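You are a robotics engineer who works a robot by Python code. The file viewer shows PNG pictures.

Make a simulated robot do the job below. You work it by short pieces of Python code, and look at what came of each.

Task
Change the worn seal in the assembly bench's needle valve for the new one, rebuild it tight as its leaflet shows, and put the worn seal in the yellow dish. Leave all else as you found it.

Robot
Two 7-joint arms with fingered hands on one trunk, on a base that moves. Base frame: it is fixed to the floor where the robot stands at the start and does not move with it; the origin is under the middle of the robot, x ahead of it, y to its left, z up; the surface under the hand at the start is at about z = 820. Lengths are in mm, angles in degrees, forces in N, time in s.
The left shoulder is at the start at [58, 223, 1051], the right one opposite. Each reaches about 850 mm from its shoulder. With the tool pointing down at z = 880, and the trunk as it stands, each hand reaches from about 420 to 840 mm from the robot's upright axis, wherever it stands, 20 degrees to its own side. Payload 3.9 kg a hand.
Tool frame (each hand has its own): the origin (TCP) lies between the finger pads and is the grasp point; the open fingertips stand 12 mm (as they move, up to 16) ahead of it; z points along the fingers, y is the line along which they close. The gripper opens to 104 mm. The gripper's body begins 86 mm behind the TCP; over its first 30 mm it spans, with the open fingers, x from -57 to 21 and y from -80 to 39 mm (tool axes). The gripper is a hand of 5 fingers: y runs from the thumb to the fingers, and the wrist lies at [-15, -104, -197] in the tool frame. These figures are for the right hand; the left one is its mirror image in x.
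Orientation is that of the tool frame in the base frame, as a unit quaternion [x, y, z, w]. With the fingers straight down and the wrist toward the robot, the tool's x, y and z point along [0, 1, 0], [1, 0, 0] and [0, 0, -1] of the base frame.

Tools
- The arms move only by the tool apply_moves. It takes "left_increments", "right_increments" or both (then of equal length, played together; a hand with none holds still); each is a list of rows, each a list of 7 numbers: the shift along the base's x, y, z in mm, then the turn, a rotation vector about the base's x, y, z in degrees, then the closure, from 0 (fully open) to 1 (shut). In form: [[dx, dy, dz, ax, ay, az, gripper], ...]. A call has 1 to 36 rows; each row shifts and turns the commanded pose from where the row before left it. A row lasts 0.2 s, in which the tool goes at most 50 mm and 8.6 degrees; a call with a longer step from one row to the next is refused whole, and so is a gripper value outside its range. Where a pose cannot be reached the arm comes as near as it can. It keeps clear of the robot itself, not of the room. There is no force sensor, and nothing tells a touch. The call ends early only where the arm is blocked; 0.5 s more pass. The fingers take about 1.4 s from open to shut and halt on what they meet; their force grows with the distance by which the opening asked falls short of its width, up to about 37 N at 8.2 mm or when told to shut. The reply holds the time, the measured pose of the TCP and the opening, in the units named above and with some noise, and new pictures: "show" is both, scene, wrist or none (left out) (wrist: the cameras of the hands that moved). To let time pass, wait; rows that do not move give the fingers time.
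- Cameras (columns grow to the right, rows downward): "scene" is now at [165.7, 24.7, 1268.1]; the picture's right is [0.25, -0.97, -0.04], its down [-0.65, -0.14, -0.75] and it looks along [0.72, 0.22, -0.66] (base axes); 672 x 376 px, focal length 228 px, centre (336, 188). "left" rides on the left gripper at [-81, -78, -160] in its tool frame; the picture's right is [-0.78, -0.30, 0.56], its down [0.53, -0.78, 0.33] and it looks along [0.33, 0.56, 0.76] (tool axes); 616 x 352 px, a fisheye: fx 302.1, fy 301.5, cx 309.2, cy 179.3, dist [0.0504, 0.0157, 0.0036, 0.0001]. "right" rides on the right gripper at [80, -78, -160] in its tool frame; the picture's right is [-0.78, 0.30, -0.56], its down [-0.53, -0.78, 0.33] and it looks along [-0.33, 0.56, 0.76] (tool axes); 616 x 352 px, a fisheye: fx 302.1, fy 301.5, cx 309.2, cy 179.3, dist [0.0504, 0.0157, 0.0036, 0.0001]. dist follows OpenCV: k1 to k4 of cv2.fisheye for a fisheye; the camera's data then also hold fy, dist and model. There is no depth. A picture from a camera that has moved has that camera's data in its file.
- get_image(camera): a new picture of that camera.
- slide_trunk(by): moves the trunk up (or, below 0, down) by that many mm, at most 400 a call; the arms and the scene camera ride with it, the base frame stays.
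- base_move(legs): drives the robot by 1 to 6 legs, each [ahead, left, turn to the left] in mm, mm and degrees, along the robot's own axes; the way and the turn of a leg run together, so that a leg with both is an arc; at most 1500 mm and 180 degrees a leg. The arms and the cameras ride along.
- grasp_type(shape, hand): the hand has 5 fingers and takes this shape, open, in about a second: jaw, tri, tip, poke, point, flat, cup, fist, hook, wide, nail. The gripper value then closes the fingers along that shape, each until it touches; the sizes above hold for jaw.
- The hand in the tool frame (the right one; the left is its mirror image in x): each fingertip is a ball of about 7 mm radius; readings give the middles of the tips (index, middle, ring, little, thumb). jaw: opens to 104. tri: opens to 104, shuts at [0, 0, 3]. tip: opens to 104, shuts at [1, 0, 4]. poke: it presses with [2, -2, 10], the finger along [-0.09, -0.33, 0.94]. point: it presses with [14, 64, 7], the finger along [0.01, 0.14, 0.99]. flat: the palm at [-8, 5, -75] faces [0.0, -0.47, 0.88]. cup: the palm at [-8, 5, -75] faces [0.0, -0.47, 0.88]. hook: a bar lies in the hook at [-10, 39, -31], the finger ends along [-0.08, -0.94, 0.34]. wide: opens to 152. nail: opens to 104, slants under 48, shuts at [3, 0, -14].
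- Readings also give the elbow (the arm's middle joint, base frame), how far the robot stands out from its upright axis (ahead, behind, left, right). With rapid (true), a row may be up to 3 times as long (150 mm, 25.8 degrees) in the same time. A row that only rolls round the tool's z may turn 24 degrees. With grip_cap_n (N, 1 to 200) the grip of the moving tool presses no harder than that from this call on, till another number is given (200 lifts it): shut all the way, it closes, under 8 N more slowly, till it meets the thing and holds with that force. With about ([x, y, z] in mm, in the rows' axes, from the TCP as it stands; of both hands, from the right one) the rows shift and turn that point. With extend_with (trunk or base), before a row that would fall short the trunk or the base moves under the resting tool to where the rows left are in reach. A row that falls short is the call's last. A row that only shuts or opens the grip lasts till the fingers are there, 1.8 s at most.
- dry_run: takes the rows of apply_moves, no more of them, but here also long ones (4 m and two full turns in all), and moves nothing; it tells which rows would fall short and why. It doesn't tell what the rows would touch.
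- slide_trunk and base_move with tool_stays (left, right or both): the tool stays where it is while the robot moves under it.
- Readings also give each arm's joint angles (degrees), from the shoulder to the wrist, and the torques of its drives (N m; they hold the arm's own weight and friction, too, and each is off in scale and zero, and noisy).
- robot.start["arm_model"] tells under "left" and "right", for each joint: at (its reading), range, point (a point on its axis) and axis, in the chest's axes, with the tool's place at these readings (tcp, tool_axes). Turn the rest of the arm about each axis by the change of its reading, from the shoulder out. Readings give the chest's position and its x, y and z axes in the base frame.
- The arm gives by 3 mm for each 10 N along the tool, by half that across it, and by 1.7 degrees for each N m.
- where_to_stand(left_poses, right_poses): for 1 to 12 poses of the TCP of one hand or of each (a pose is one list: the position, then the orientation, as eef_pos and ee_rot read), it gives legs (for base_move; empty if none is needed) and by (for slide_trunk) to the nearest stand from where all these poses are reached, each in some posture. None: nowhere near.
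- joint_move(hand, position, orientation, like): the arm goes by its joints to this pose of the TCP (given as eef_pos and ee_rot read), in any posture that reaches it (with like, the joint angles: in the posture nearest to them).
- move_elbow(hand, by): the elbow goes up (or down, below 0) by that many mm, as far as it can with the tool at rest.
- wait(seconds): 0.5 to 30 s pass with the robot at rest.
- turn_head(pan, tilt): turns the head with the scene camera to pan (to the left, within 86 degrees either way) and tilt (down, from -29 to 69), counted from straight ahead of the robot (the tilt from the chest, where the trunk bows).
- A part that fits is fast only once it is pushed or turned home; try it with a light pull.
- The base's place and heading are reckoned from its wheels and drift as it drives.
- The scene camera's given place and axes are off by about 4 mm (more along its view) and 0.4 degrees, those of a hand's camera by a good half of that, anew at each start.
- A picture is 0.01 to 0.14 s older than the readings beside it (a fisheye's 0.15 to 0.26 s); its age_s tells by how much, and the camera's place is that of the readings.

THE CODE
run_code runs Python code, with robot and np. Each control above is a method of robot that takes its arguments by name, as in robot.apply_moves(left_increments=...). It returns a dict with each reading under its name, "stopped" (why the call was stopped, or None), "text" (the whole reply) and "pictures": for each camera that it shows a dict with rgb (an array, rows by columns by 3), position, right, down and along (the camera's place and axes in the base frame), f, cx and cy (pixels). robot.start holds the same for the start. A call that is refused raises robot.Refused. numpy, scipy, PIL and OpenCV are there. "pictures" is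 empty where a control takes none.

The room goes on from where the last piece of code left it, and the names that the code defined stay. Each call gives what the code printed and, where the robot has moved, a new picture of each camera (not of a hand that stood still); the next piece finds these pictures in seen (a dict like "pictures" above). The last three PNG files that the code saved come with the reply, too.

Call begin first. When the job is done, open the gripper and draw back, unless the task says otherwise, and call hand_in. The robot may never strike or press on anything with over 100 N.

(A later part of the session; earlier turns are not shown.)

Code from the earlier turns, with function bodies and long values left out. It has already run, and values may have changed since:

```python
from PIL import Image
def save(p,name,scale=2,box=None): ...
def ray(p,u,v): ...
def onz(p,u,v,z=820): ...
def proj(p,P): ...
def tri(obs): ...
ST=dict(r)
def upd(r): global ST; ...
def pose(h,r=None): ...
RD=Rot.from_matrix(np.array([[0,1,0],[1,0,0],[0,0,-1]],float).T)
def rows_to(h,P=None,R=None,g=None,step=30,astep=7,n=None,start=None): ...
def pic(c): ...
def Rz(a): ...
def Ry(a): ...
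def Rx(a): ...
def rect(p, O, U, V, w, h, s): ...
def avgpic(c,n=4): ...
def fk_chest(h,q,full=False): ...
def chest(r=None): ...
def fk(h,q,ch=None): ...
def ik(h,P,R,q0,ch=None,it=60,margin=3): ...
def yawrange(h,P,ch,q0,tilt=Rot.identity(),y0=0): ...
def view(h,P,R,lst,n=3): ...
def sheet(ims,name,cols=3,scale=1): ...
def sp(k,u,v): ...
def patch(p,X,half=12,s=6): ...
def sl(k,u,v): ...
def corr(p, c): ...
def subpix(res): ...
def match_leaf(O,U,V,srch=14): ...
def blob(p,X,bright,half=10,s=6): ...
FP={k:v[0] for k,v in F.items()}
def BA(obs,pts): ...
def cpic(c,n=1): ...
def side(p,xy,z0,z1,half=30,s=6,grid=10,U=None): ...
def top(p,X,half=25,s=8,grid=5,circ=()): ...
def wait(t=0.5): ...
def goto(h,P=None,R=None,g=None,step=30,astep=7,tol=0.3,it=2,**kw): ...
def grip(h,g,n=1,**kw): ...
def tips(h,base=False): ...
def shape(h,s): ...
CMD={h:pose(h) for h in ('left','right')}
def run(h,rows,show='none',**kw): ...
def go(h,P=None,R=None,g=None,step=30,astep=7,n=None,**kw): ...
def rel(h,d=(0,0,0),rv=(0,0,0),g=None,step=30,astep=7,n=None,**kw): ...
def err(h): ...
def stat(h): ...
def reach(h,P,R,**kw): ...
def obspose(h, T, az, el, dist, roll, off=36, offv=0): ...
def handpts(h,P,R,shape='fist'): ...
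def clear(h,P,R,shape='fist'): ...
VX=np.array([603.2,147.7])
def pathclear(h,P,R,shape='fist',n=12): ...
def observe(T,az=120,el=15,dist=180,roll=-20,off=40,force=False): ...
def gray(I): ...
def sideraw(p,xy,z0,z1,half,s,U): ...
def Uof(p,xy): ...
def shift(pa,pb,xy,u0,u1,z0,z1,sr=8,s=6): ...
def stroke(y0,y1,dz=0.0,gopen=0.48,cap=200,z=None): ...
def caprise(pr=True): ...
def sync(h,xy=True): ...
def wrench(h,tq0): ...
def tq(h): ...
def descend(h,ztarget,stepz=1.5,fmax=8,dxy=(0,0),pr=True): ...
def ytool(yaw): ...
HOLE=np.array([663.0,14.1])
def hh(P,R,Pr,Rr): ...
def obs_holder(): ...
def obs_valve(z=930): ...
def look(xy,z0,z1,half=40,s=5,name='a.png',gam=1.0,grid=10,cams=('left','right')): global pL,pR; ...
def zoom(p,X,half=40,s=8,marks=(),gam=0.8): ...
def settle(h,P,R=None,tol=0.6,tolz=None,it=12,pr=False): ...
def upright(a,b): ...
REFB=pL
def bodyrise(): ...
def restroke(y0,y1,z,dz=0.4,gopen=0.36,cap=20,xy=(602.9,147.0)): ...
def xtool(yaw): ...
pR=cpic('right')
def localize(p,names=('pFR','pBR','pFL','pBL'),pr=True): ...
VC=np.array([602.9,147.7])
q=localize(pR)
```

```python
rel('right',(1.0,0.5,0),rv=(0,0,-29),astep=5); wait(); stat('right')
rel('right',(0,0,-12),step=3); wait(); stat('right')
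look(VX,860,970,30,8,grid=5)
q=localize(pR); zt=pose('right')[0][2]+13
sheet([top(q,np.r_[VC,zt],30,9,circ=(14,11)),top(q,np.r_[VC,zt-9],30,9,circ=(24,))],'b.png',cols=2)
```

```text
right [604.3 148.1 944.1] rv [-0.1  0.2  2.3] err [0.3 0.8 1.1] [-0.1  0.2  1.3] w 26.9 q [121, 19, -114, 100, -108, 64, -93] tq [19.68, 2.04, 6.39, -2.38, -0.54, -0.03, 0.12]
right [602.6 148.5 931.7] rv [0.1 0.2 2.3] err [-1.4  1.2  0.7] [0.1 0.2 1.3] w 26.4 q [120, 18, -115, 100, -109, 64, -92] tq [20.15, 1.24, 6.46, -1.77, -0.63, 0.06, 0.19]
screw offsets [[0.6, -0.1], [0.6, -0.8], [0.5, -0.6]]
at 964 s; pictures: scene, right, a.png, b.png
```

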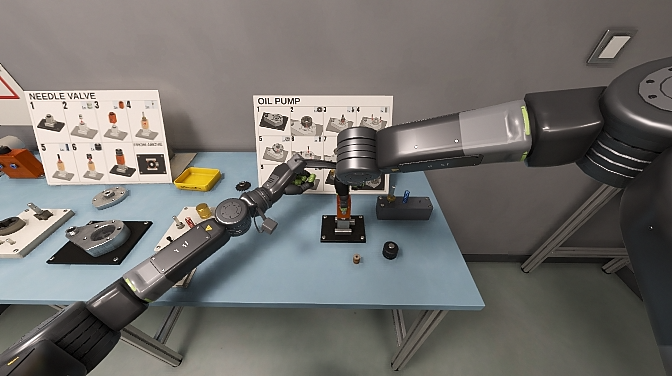

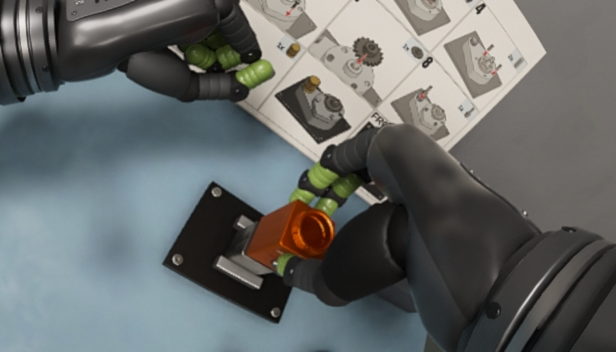

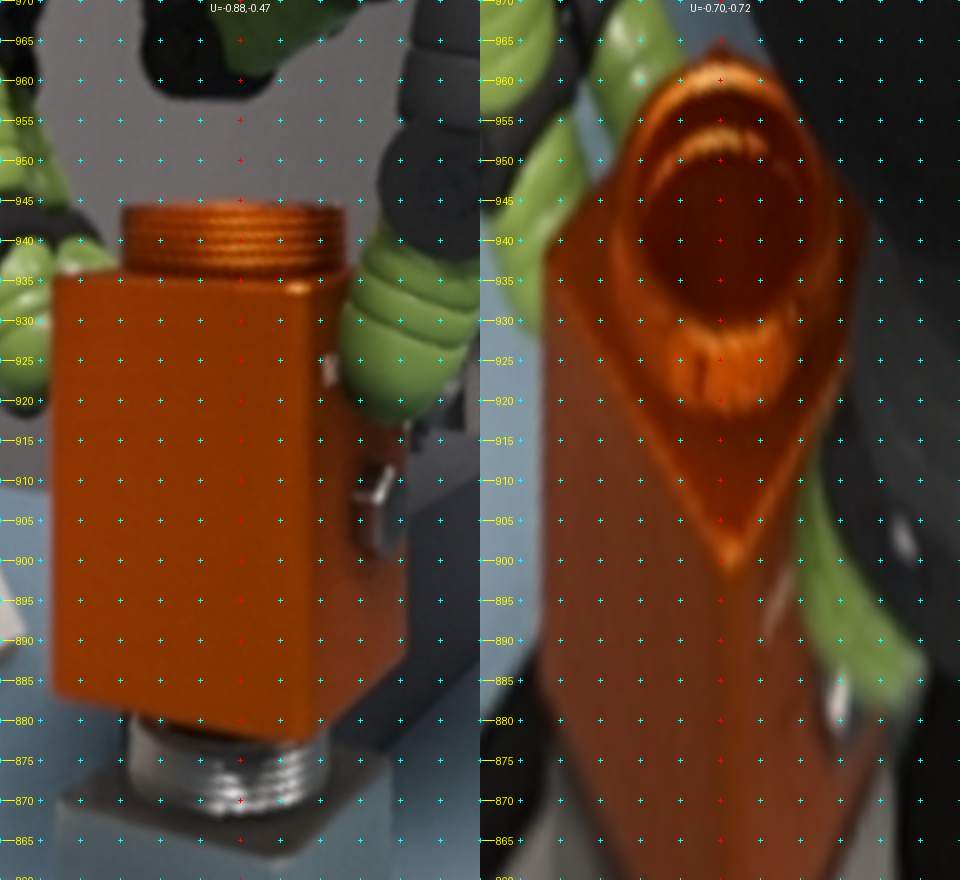

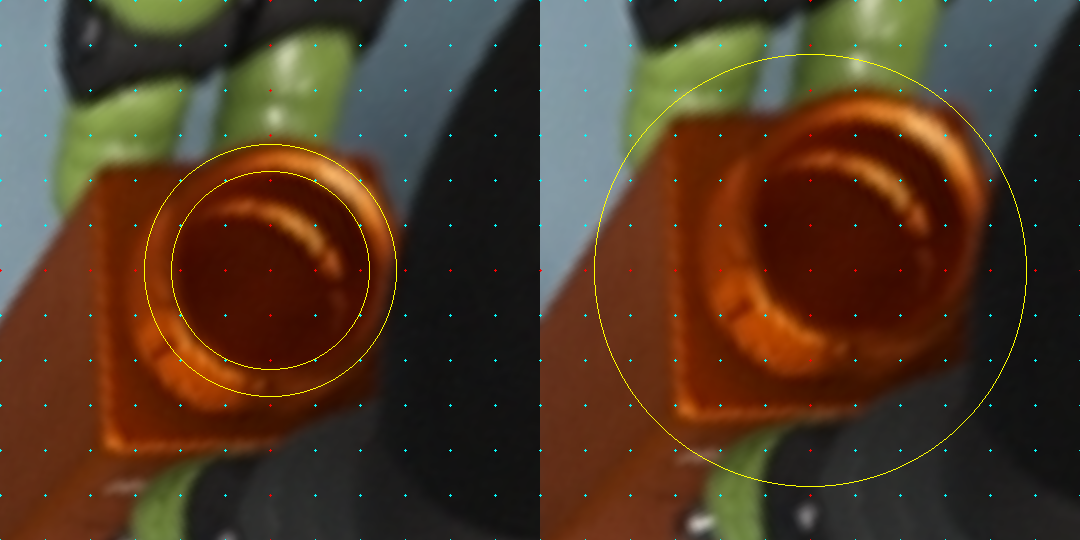

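```python
rel('right',(0.5,0.2,0),n=1)
descend('right',920,stepz=1.5,fmax=5); wait(); stat('right')
d,p=bodyrise()
Image.fromarray(side(p,VX,850,970,35,7,5)).save('a.png')
```

```text
[601.9 148.5 930.8] err [-2.6  1.   1.3] F [-0.4  0.5 -0.3]
[603.9 147.7 928.1] err [-0.6  0.2  0.1] F [-0.6  0.1  0.5]
[603.2 147.1 926.6] err [-1.3 -0.4  0.1] F [ 0.1  0.2 -0.9]
[604.6 148.4 927. ] err [0.1 0.9 2. ] F [ 0.6  0.  -0.1]
[603.4 147.8 925.5] err [-1.1  0.3  2. ] F [-0.4  0.   0. ]
[605.4 148.9 924.2] err [0.9 1.4 2.2] F [-2.4 -0.1  0.9]
[605.4 148.9 923.9] err [0.9 1.4 3.4] F [-2.9 -0.4  5.9]
contact
right [605.4 148.9 923.9] rv [0.2 0.2 2.3] err [0.9 1.4 3.4] [0.2 0.2 1.3] w 26.6 q [118, 18, -115, 100, -110, 63, -91] tq [17.25, 1.75, 4.48, -2.3, -0.47, 0.04, 0.13]
rise 4.49 neck [0.23 4.45 0.95] base [-0.34 -0.03  1.  ]
at 969 s; pictures: scene, right, a.png
```

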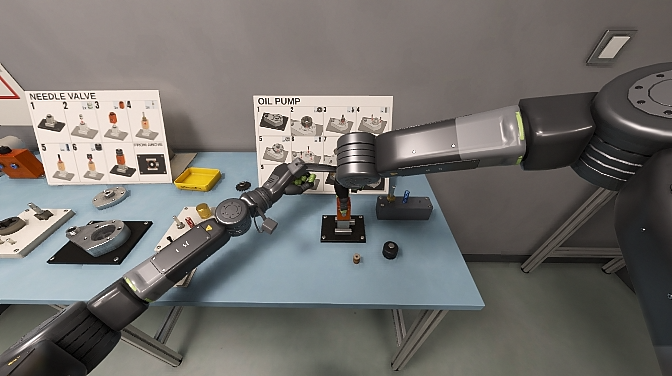

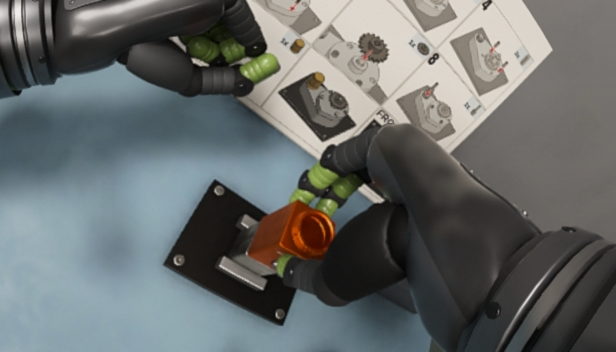

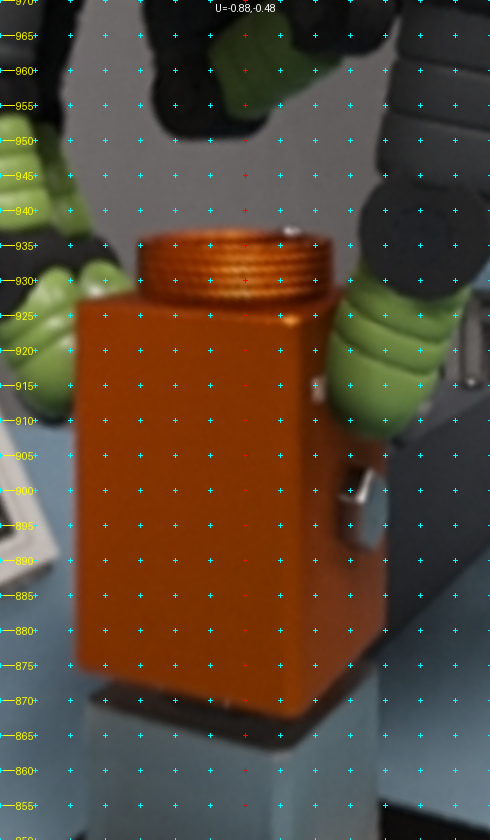

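```python
r=rel('right',(-0.5,-0.5,0),rv=(0,0,-54),astep=4); wait(); stat('right'); d,p=bodyrise()
BT=1080+2.5-54
for k in range(2):
    restroke(38,-52,916.5+BT/360*1.5,dz=-1.5,cap=20); BT-=90
    d,p=bodyrise(); print(BT,'expected',BT/240)
Image.fromarray(side(p,VX,850,970,35,7,5)).save('a.png')
```

```text
right [604.3 146.7 922. ] rv [ -0.3  -0.2 -52.1] err [ 0.3 -0.3  1.5] [-0.4 -0.   0.9] w 26.4 q [116, 2, -115, 81, -95, 94, -52] tq [18.98, 2.08, 4.25, -1.65, -0.25, -0.27, 0.19]
rise None neck None base [-0.53 -0.12  1.  ]
right [602.9 147.  920.2] rv [ -0.1  -0.3 -51.4] err [1.  0.3 0.5] [-0.2 -0.2  0.6] w 26.9 q [115, 2, -115, 82, -96, 93, -52] tq [16.8, 1.39, 3.93, -0.84, 0.5, 0.58, -0.13]
rise None neck None base [-0.01  1.16  1.  ]
938.5 expected 3.910416666666667
right [603.  147.1 917.7] rv [ -0.2  -0.2 -51.5] err [-0.6  0.5 -2.3] [-0.2 -0.1  0.5] w 27.6 q [117, 2, -115, 82, -95, 93, -52] tq [18.31, 0.92, 5.09, -1.55, 0.21, 0.11, -0.02]
rise None neck None base [-0.03  1.05  1.  ]
848.5 expected 3.535416666666667
at 1001 s; pictures: scene, right, a.png
```

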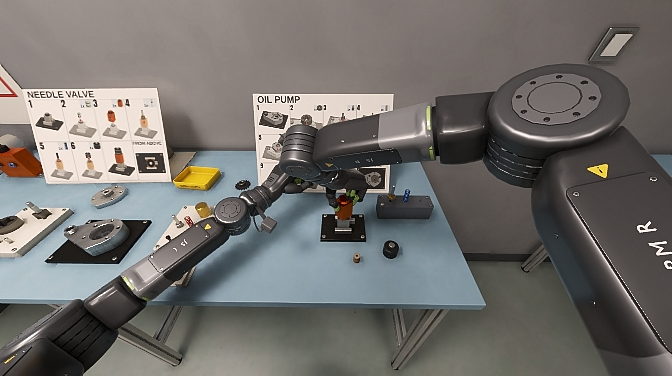

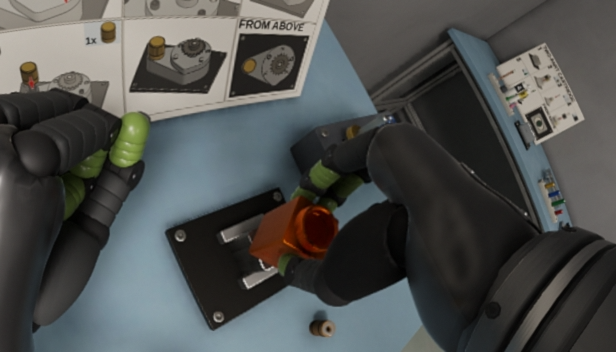

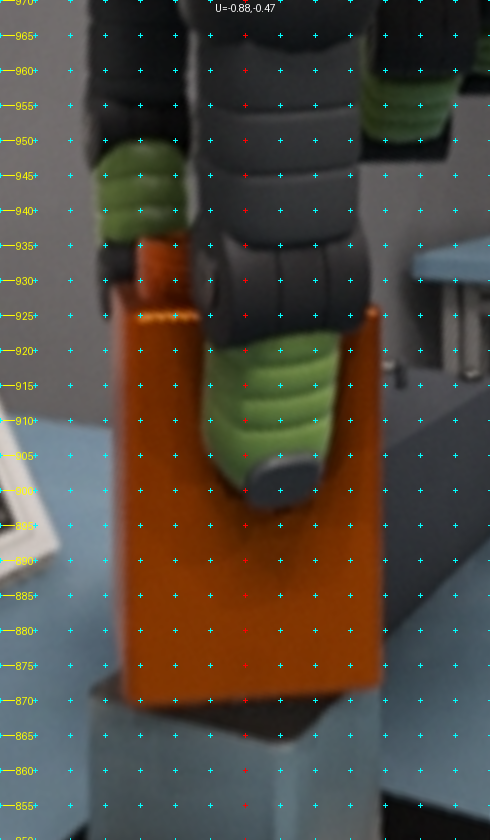

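```python
def regrip(y0,z,gopen=0.36,cap=20,xy=(603.0,147.0)):
    grip('right',gopen); wait(); sync('right')
    go('right',np.r_[xy,z],Rz(y0)*RD,astep=8); wait(); sync('right')
    settle('right',np.r_[xy,z],tol=1.2,tolz=1.5,it=3)
def turn(a,dz=0,cap=20,astep=5):
    grip('right',1.0,grip_cap_n=cap); wait()
    r=rel('right',(0,0,dz),rv=(0,0,a),astep=astep); wait(); stat('right'); return r
for k in range(3):
    regrip(38,916.5+BT/240); d,p=bodyrise(); print(BT,'expected',round(BT/240,2))
    if d is None or abs(d-BT/240)>0.7: break
    turn(-90,-1.0); BT-=90
Image.fromarray(side(p,VX,850,970,35,7,5)).save('a.png')
```

```text
rise 3.53 neck [1.06 4.02 0.96] base [-0.    0.49  1.  ]
848.5 expected 3.54
right [604.  147.2 920. ] rv [ -0.1  -0.3 -51.1] err [ 1.2 -0.1  1. ] [-0.2 -0.2  0.9] w 26.7 q [117, 2, -116, 82, -95, 92, -52] tq [19.63, 0.56, 5.31, -0.92, 0.3, 0.44, -0.01]
rise 3.14 neck [1.24 3.62 0.96] base [-0.02  0.48  1.  ]
758.5 expected 3.16
right [605.2 146.6 919.7] rv [ -0.2  -0.2 -51.5] err [ 2.8 -0.9  0.7] [-0.2 -0.1  0.5] w 26.4 q [116, 2, -116, 81, -95, 92, -52] tq [18.28, 1.0, 5.09, -0.86, 0.32, 0.0, 0.05]
rise 2.77 neck [0.89 3.27 0.96] base [-0.04  0.5   1.  ]
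668.5 expected 2.79
right [602.8 146.6 918.6] rv [  0.1  -0.3 -51.6] err [ 0.9 -0.7  1.7] [-0.  -0.3  0.4] w 27.4 q [117, 2, -116, 82, -94, 92, -51] tq [18.75, 1.15, 5.67, -1.58, 0.25, 0.1, 0.02]
at 1044 s; pictures: scene, a.png
```

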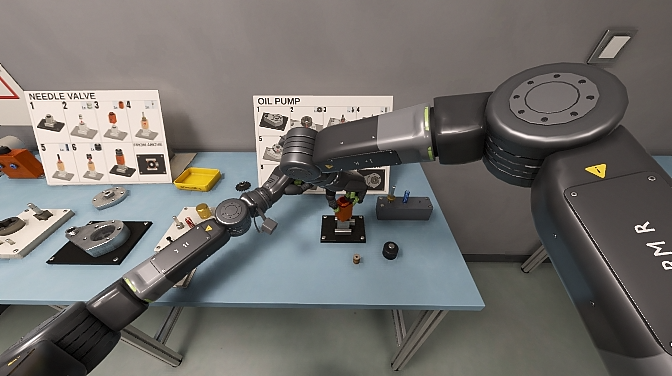

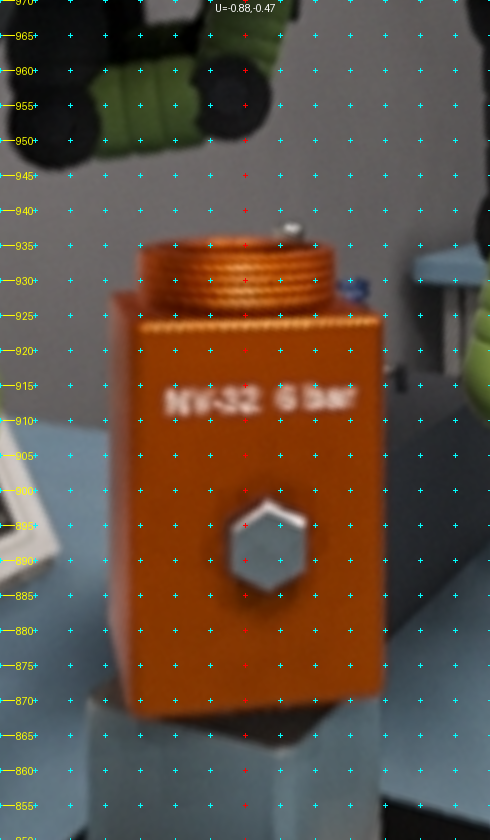

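```python
for k in range(6):
    regrip(38,916.5+BT/240); d,p=bodyrise(); print(BT,'expected',round(BT/240,2))
    if d is None or abs(d-BT/240)>0.7: break
    turn(-90,-1.0); BT-=90
regrip(38,916.5); d,p=bodyrise(); print(BT)
look(VX,850,970,35,7,grid=5)
q=localize(pR); sheet([top(q,np.r_[VC,923],30,9,circ=(24,))],'b.png',cols=1)
```

```text
settle left [1.3  0.9  0.51]
rise 2.4 neck [0.8  2.88 0.97] base [0.03 0.48 1.  ]
578.5 expected 2.41
right [602.5 147.1 917.9] rv [  0.   -0.2 -51.4] err [-0.4  0.   0.1] [-0.1 -0.1  0.6] w 27.4 q [118, 1, -118, 82, -94, 90, -51] tq [17.8, 3.05, 3.37, -1.78, -0.18, 0.62, 0.02]
settle left [-0.1  -0.9  -0.56]
rise 2.12 neck [1.08 2.46 0.97] base [-0.13  0.34  1.  ]
488.5 expected 2.04
right [605.  147.3 918.1] rv [ -0.2  -0.2 -51.5] err [1.2 0.8 0.6] [-0.2 -0.1  0.5] w 26.3 q [117, 1, -118, 81, -94, 91, -52] tq [17.44, 0.49, 5.13, -1.39, 0.34, -0.22, -0.05]
rise 1.66 neck [0.98 2.15 0.98] base [0.02 0.49 1.  ]
398.5 expected 1.66
right [603.2 148.  918.1] rv [ -0.1  -0.3 -51.4] err [0.1 0.3 0.1] [-0.2 -0.2  0.6] w 28.4 q [118, 1, -118, 82, -93, 90, -51] tq [16.65, 1.9, 4.02, -1.27, 0.38, 0.25, -0.09]
rise 1.29 neck [0.52 1.66 0.98] base [0.   0.37 1.  ]
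308.5 expected 1.29
right [605.1 146.5 917.4] rv [  0.1  -0.3 -51.7] err [ 1.6 -0.7  1.7] [-0.  -0.3  0.3] w 26.5 q [116, 2, -115, 82, -96, 92, -52] tq [19.88, 0.96, 5.41, -2.25, -0.39, -0.38, 0.24]
rise 0.91 neck [0.88 1.34 0.98] base [0.   0.43 1.  ]
218.5 expected 0.91
right [602.8 145.7 915.7] rv [  0.    0.  -51.6] err [-0.4 -0.9 -0.9] [-0.  -0.   0.4] w 26.5 q [115, 2, -115, 82, -96, 93, -51] tq [17.34, 2.6, 3.73, -0.55, 0.42, 0.64, -0.04]
rise 0.5 neck [0.72 0.84 0.98] base [-0.16  0.35  1.  ]
128.5 expected 0.54
right [604.8 147.4 917.1] rv [  0.1  -0.4 -51.6] err [ 1.9  0.2 -0.6] [-0.1 -0.4  0.4] w 25.3 q [115, 2, -115, 82, -96, 93, -51] tq [16.82, 1.39, 3.91, -1.29, 0.38, 0.38, -0.07]
rise 0.11 neck [1.13 0.6  0.98] base [-0.01  0.48  1.  ]
38.5
screw offsets [[2.6, -1.5], [2.3, -0.7], [2.4, -0.8]]
at 1140 s; pictures: scene, right, a.png, b.png
```

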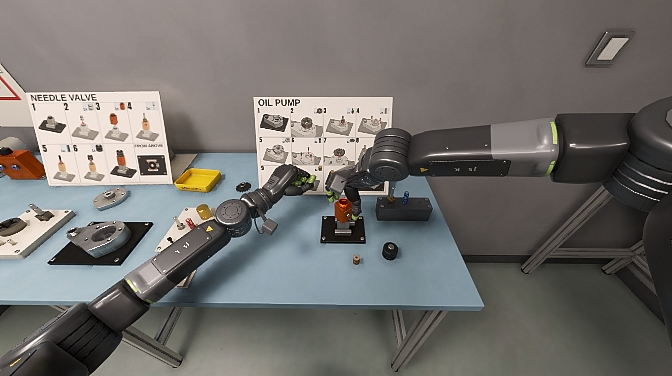

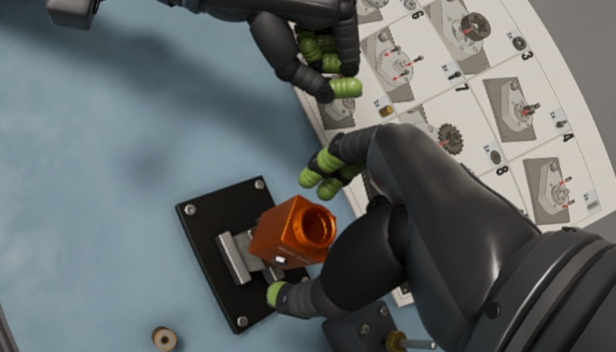

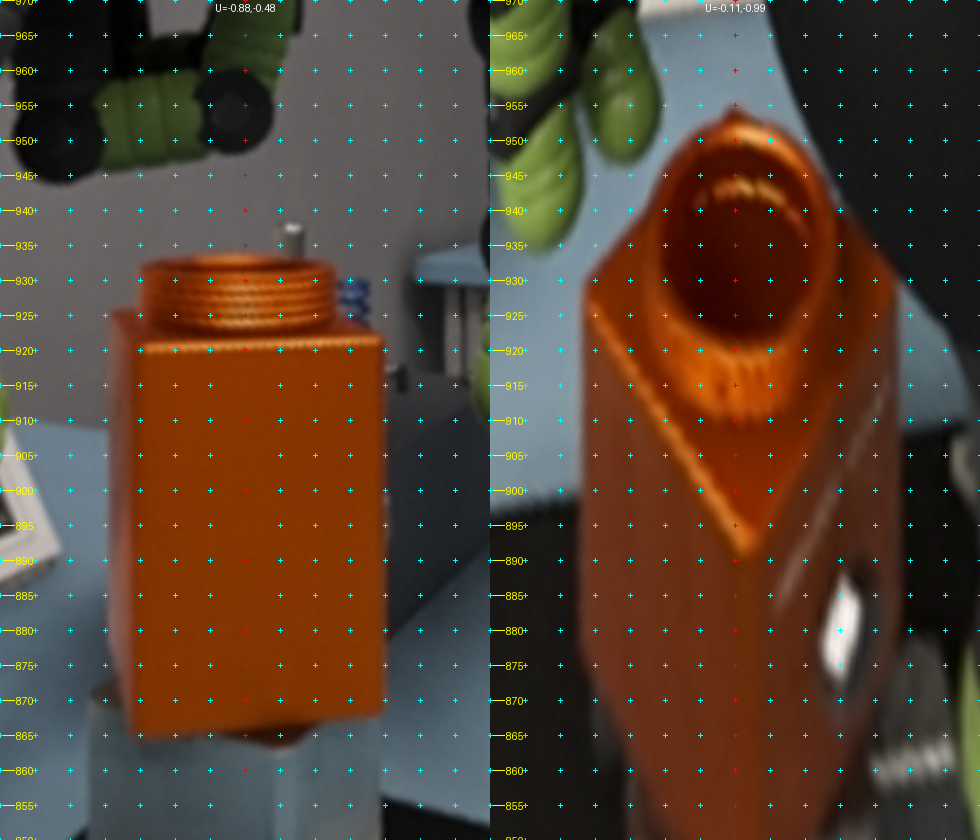

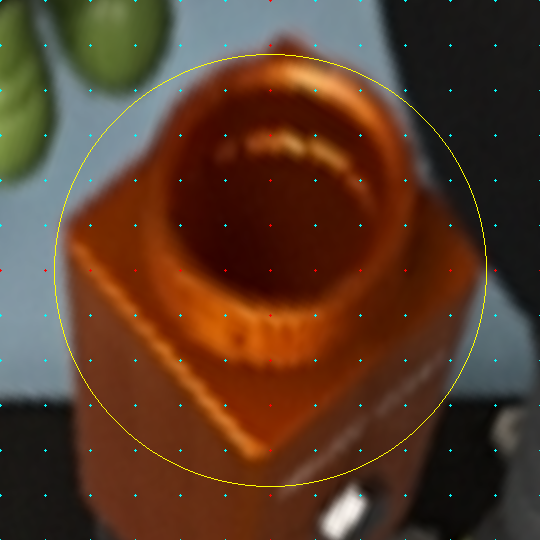

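```python
grip('right',0.6); grip('right',1.0,grip_cap_n=200); wait(); t0=tq('right')
ims=[]
for a in (-14,-14,-8,-6,-6,-6,-6):
    r=rel('right',rv=(0,0,a),astep=3); wait()
    yaw=(pose('right')[1]*RD.inv()).as_rotvec(degrees=True)[2]
    print(round(yaw,1),pose('right')[0],ST['right_grip_width'],wrench('right',t0).round(2),tips('right')[[0,1,4],:2].tolist())
    if yaw<5:
        p=cpic('left'); ims.append(side(p,VX,850,900,30,6,5))
    if r['stopped']: break
ims.append(side(REFB,VX,850,900,30,6,5))
sheet(ims,'a.png',cols=3)
```

```text
24.8 [602.6 146.5 916.7] 22.4 [-1.3  -0.68  2.05  0.03  0.04  0.04] [[9.7, 20.9], [-6.5, 21.8], [0.7, -20.6]]
11.0 [602.8 145.9 917.4] 22.4 [-2.16  0.27  2.41 -0.04  0.07  0.22] [[9.2, 21.2], [-9.4, 22.3], [0.7, -20.6]]
3.4 [602.  147.6 917.4] 22.8 [-1.7   7.53  1.93 -0.12 -0.    0.16] [[9.2, 21.2], [-10.1, 21.7], [-2.2, -21.0]]
-2.3 [601.8 148.2 917.4] 23.1 [ 0.31 10.7   1.17 -0.12  0.01  0.26] [[5.1, 21.3], [-11.8, 23.0], [-1.3, -20.9]]
-7.9 [602.4 149.  916. ] 23.3 [ 1.27 12.71  1.59 -0.22 -0.    0.3 ] [[5.9, 21.1], [-11.2, 24.0], [-3.4, -20.1]]
-13.7 [602.8 149.5 915.8] 23.4 [ 1.58 12.47  0.42 -0.22  0.03  0.31] [[6.4, 19.5], [-9.5, 24.2], [-5.4, -19.4]]
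-20.6 [599.  139.1 915.9] 21.6 [-10.78  -5.65   1.41  -0.2    0.16   0.39] [[7.7, 24.0], [-10.8, 10.7], [2.2, -18.7]]
at 1156 s; pictures: scene, right, a.png
```

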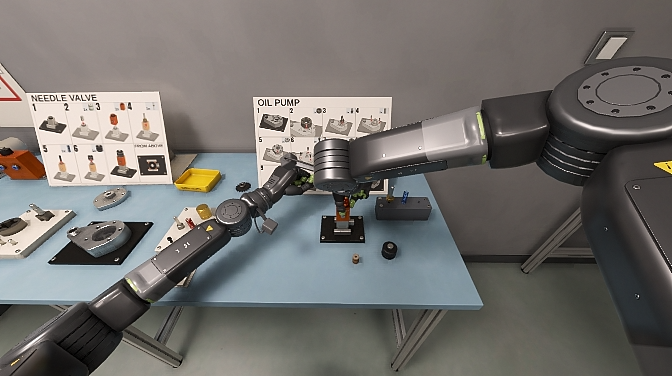

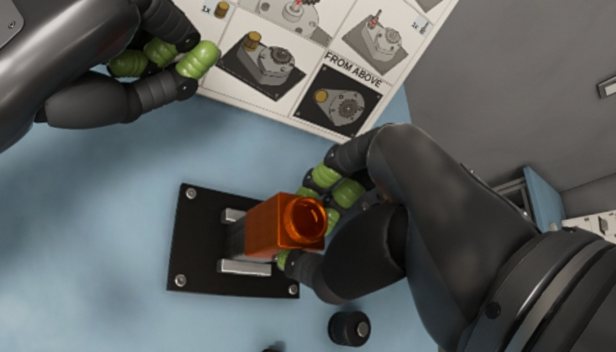

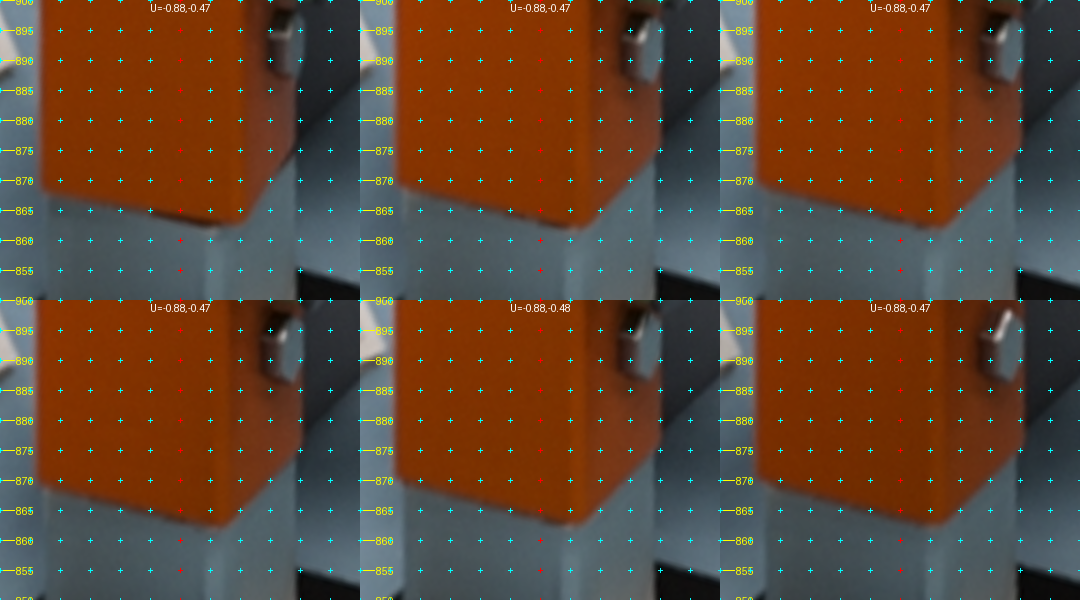

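```python
def bodyyaw():
    p=cpic('left')
    b=shift(REFB,p,VX,-28,26,828,853); a=shift(REFB,p,VX,10,24,884,902,sr=5); c=shift(REFB,p,VX,-8,14,858,868,sr=5); n=shift(REFB,p,VX,-12,3,927,937)
    print('port',a-b,'corner',c-b,'neck',None if n is None else n-b); return p
grip('right',0.36); wait(); sync('right')
regrip(8,916.5); p1=bodyyaw()
grip('right',0.6); grip('right',1.0,grip_cap_n=200); wait(); t0=tq('right')
for a in (-8,-6,-5,-4):
    r=rel('right',rv=(0,0,a),astep=3); wait()
    yaw=(pose('right')[1]*RD.inv()).as_rotvec(degrees=True)[2]
    print(round(yaw,1),pose('right')[0],ST['right_grip_width'],wrench('right',t0).round(2),tips('right')[[0,1,4],:2].tolist())
regrip(8,916.5); p2=bodyyaw()
sheet([side(x,VX,850,940,30,7,5) for x in (REFB,p1,p2)],'a.png',cols=3)
```

```text
port [ 0.3   0.07 -0.02] corner [ 0.39  0.01 -0.  ] neck [ 0.16  0.09 -0.  ]
1.1 [603.  148.2 916.7] 24.6 [ 0.33  1.52 -0.51 -0.   -0.01  0.1 ] [[8.9, 22.0], [-12.0, 21.5], [-4.2, -19.4]]
-4.3 [603.2 150.6 917. ] 23.0 [ 2.56  4.03 -1.17 -0.13 -0.01  0.23] [[7.7, 19.8], [-11.4, 21.0], [-6.1, -21.4]]
-9.1 [603.6 149.  918.4] 23.3 [ 3.16  3.75  0.95 -0.16  0.    0.38] [[8.2, 19.6], [-9.1, 23.1], [-5.6, -20.0]]
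-12.6 [603.6 149.3 918.5] 23.2 [ 3.24  3.95  1.14 -0.25  0.04  0.49] [[8.2, 19.6], [-7.8, 24.2], [-5.5, -20.0]]
settle left [-0.9  1.   0.4]
port [ 0.3   0.06 -0.02] corner [ 0.37  0.   -0.  ] neck [ 0.17  0.09 -0.  ]
at 1177 s; pictures: scene, right, a.png
```

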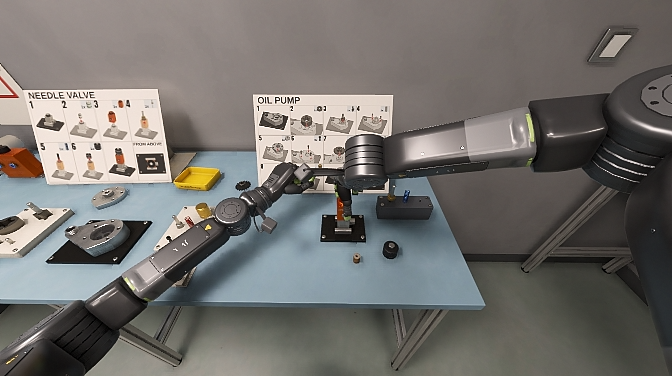

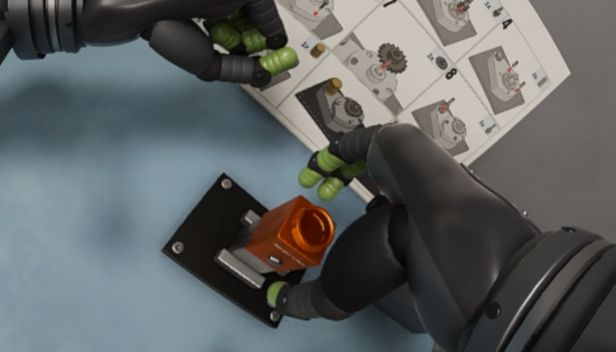

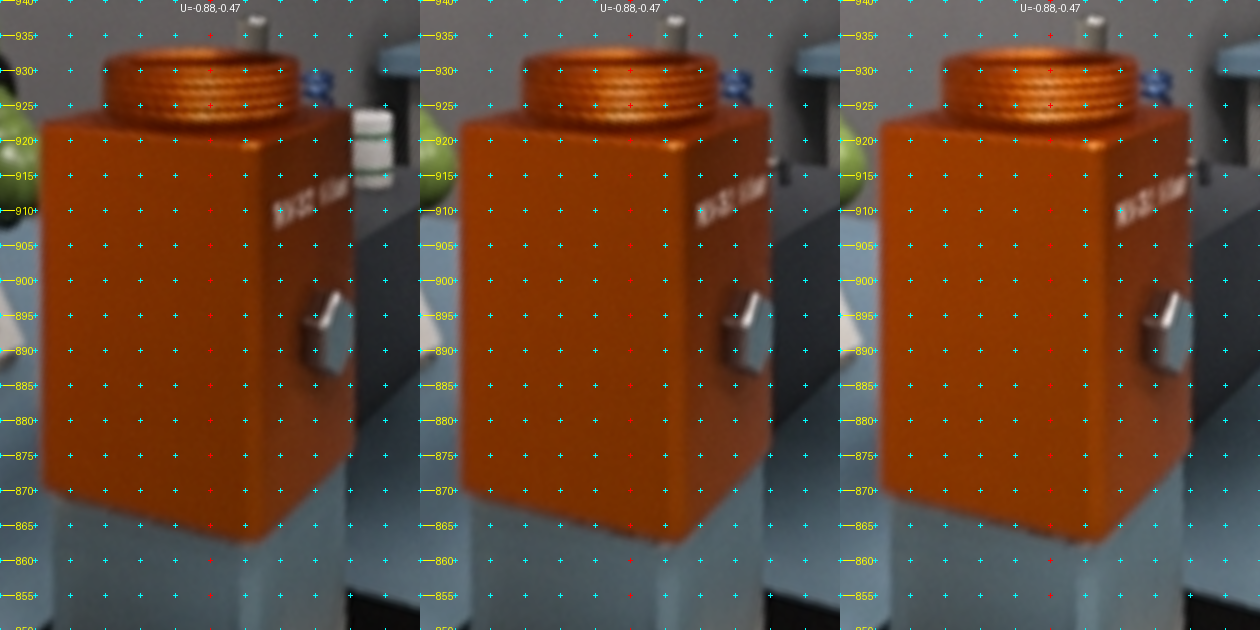

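```python
go('right',[603,147,990],Rz(0)*RD,step=15); go('right',[600,70,1000],Rz(0)*RD,step=20); shape('right','tip'); grip('right',0.78)
go('right',[681,66,990],RD,step=20); go('right',[681,66,965],step=10); wait(); sync('right')
pR=cpic('right',3); q=localize(pR); print(q['position'])
q['rgb']=(255*(q['rgb']/255.)**0.5).astype(np.uint8)
sheet([top(q,np.r_[VC,897],25,14,circ=())],'a.png',cols=1)
```

```text
screw offsets [[0.6, -2.7], [-0.8, -2.2], [0.2, -2.4]]
[ 603.47  144.19 1129.4 ]
at 1186 s; pictures: scene, right, a.png
```

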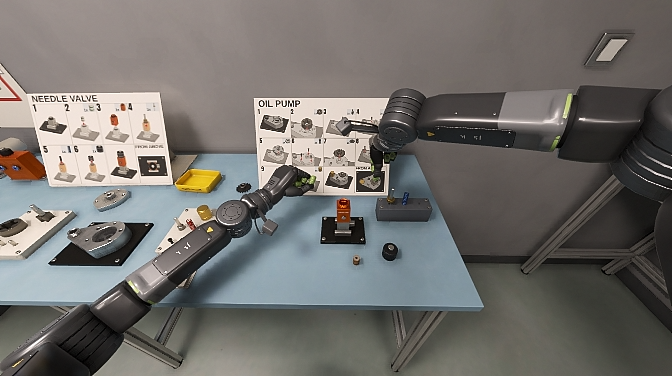

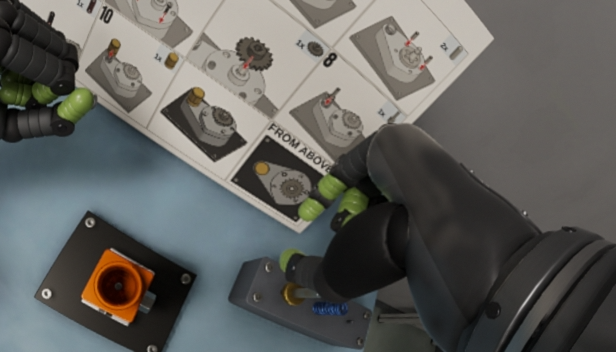

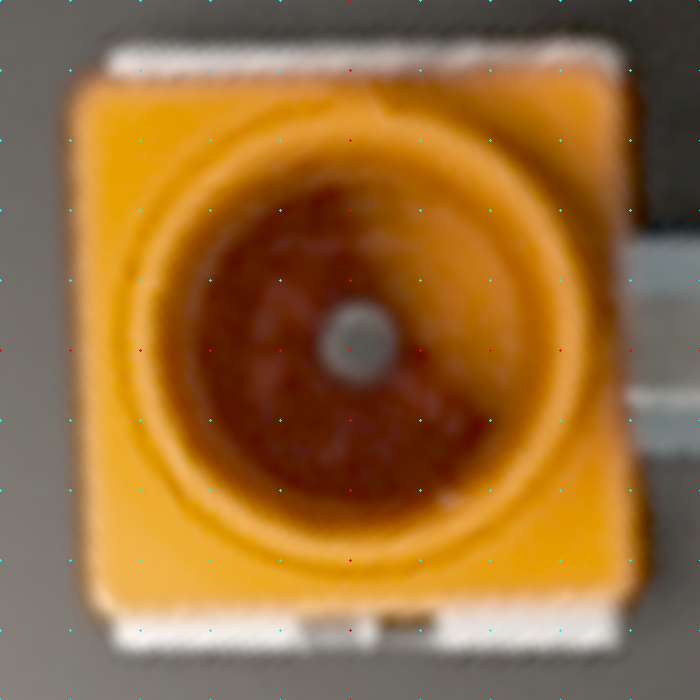

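```python
go('right',[661.5,14,970],Rz(30)*RD,step=15); grip('right',0.82); obs_holder()
go('right',[661.5,13.5,940],step=8); wait(); sync('right')
settle('right',[661.5,13.5,932.5],tol=0.7,tolz=1.0,it=6); stat('right')
pR=cpic('right'); pL=cpic('left'); P=pose('right')[0]
sheet([zoom(pR,P,40,9),side(pL,HOLE,890,970,30,9,5)],'a.png',cols=2)
```

```text
obs [ 744.  131. 1010.] {'table': 46, 'leaf': 38, 'axis': 72} True
settle left [-0.4  0.6 -2. ]
right [661.9  12.9 934.5] rv [ 0.   0.2 30.5] err [1.1 1.2 4. ] [-0.   0.2  0.5] w 15.9 q [114, 41, -113, 91, -91, 45, -156] tq [19.43, -1.08, 6.66, -1.83, -0.2, -0.57, 0.11]
at 1200 s; pictures: scene, right, left, a.png
```

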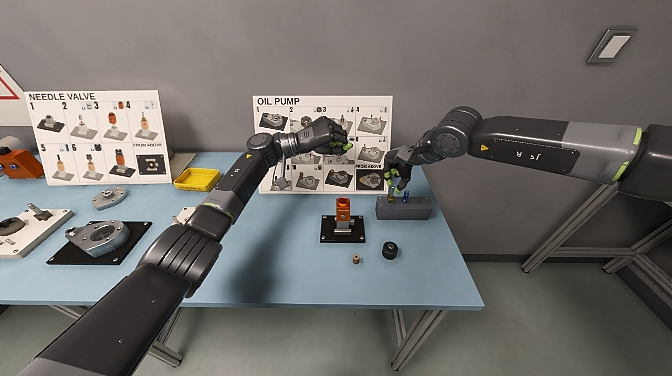

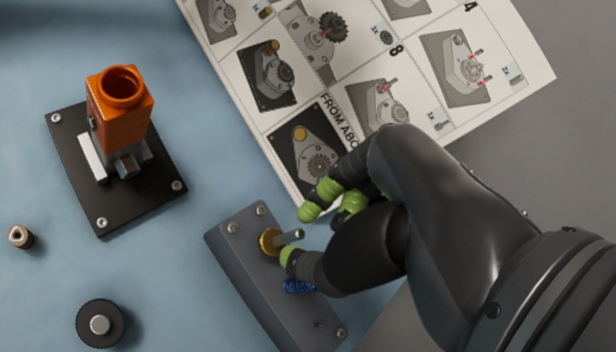

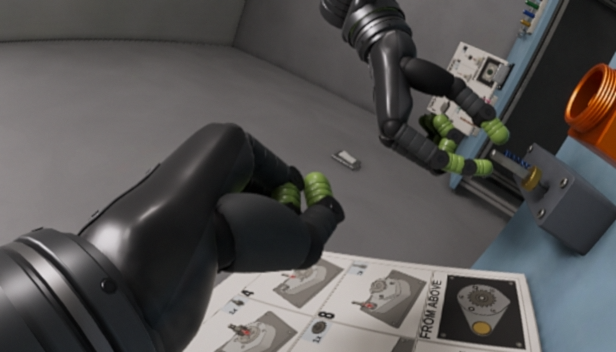

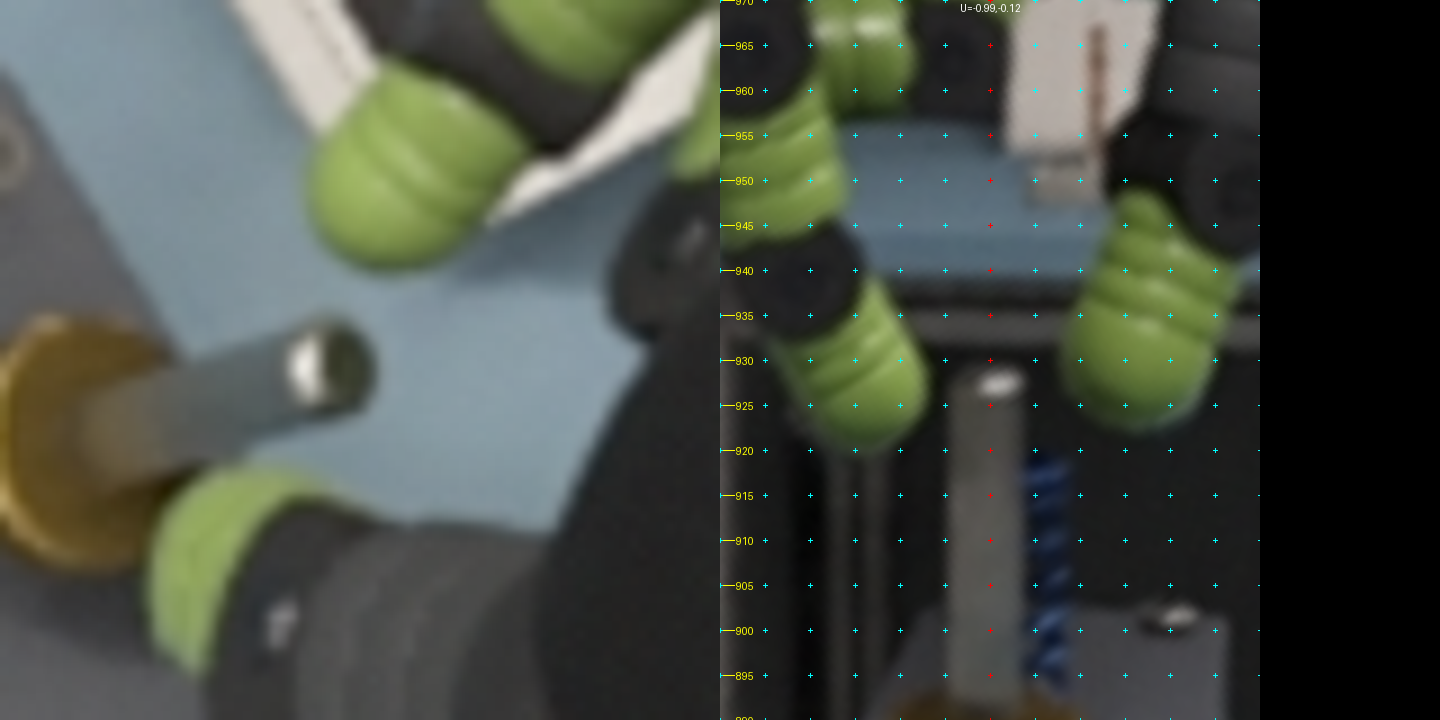

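```python
sync('right')
settle('right',[662.4,13.2,929.3],tol=0.6,tolz=0.8,it=8); stat('right')
pR=cpic('right'); pL=cpic('left'); P=pose('right')[0]
sheet([zoom(pR,P,40,9),side(pL,HOLE,890,970,30,9,5)],'a.png',cols=2)
```

```text
right [662.2  13.5 929.5] rv [-0.2  0.2 30.5] err [-1.   0.1 -2.5] [-0.2  0.1  0.5] w 15.9 q [114, 41, -113, 91, -91, 45, -156] tq [19.69, -0.72, 6.31, -1.49, -0.13, -0.54, 0.11]
at 1207 s; pictures: scene, a.png
```

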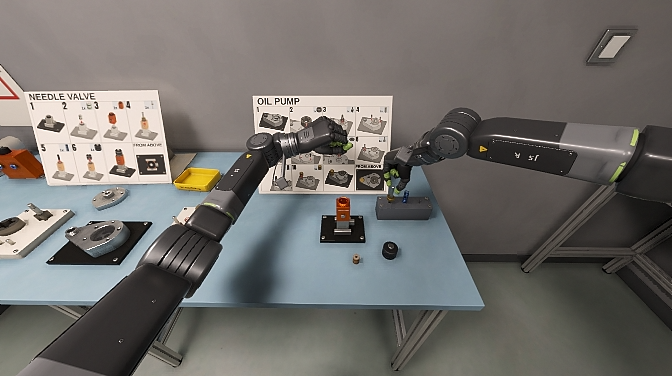

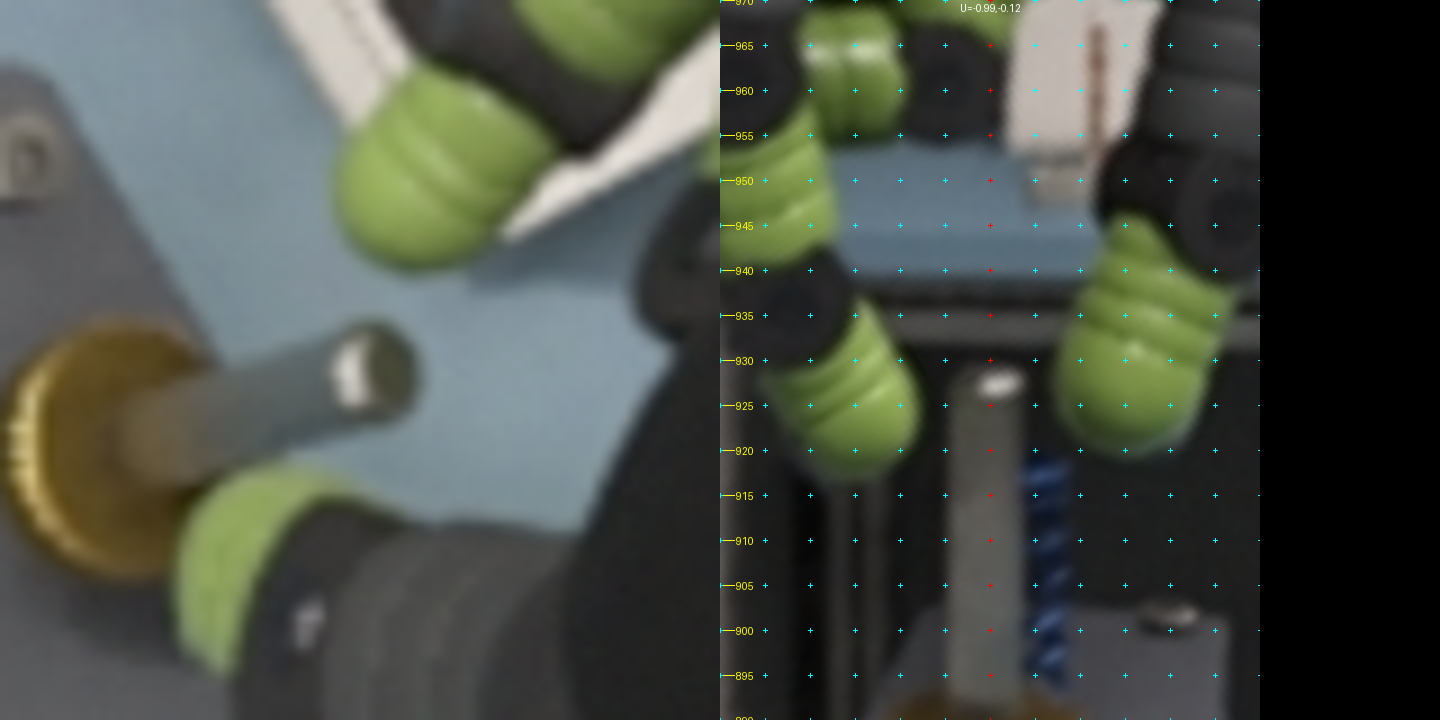

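```python
rel('right',(0,0,-1.5),n=1); wait()
settle('right',[662.2,13.5,926.8],tol=0.8,tolz=0.8,it=6); stat('right')
pR=cpic('right'); pL=cpic('left'); P=pose('right')[0]
sheet([zoom(pR,P,40,9),side(pL,HOLE,890,970,30,9,5)],'a.png',cols=2)
```

```text
right [661.5  13.4 926.1] rv [-0.2  0.2 30.5] err [-2.  -0.2 -2.6] [-0.2  0.1  0.5] w 15.9 q [114, 41, -113, 91, -91, 44, -156] tq [20.0, -1.44, 6.34, -1.91, -0.14, -0.49, 0.13]
at 1212 s; pictures: scene, a.png
```

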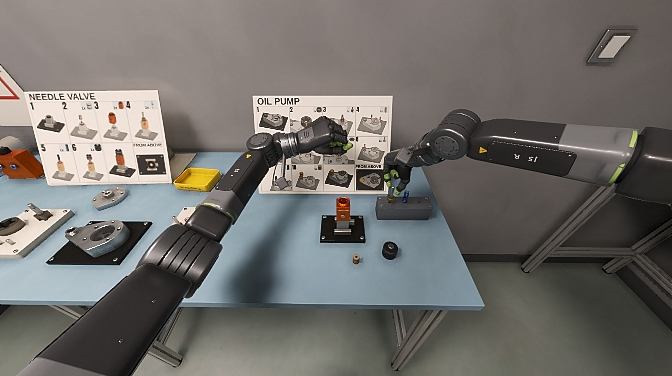

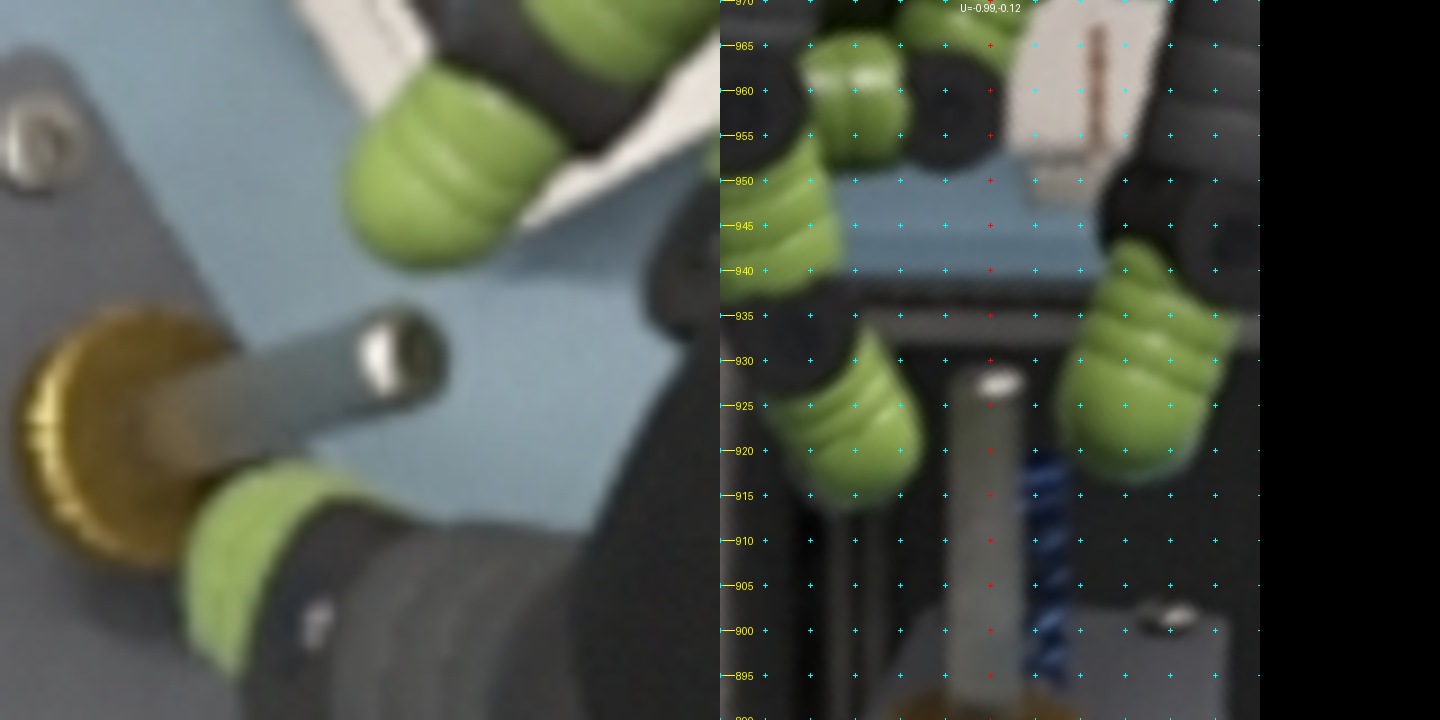

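```python
grip('right',1.0,grip_cap_n=6); wait(1.0); stat('right'); print(tips('right')[[0,4]].tolist())
pR=cpic('right'); P=pose('right')[0]; ims=[zoom(pR,P,40,8)]
if ST['right_grip_width']>3:
    sync('right'); rel('right',(0,0,15),step=2.5); wait(); stat('right'); print(tips('right')[[0,4]].tolist())
    pR=cpic('right'); P=pose('right')[0]; ims.append(zoom(pR,P,40,8))
    pL=cpic('left'); ims.append(side(pL,HOLE,865,956,25,7,5))
sheet(ims,'a.png',cols=3)
```

```text
right [661.7  13.3 926.6] rv [-0.2  0.2 30.5] err [-1.8 -0.3 -2.1] [-0.2  0.1  0.5] w 5.2 q [114, 41, -113, 91, -91, 44, -156] tq [19.88, -1.03, 6.8, -1.49, -0.14, -0.62, 0.13]
[[1.6, 9.9, 4.0], [0.0, -7.6, 3.4]]
right [663.6  12.  941.1] rv [-0.2  0.2 30.5] err [ 1.9 -1.3 -0.5] [-0.2  0.1  0.5] w 6.0 q [115, 41, -112, 91, -90, 46, -157] tq [19.95, -1.4, 6.4, -1.45, -0.11, -0.6, 0.14]
[[1.6, 9.9, 4.0], [1.7, -8.9, 3.1]]
at 1216 s; pictures: scene, right, a.png
```

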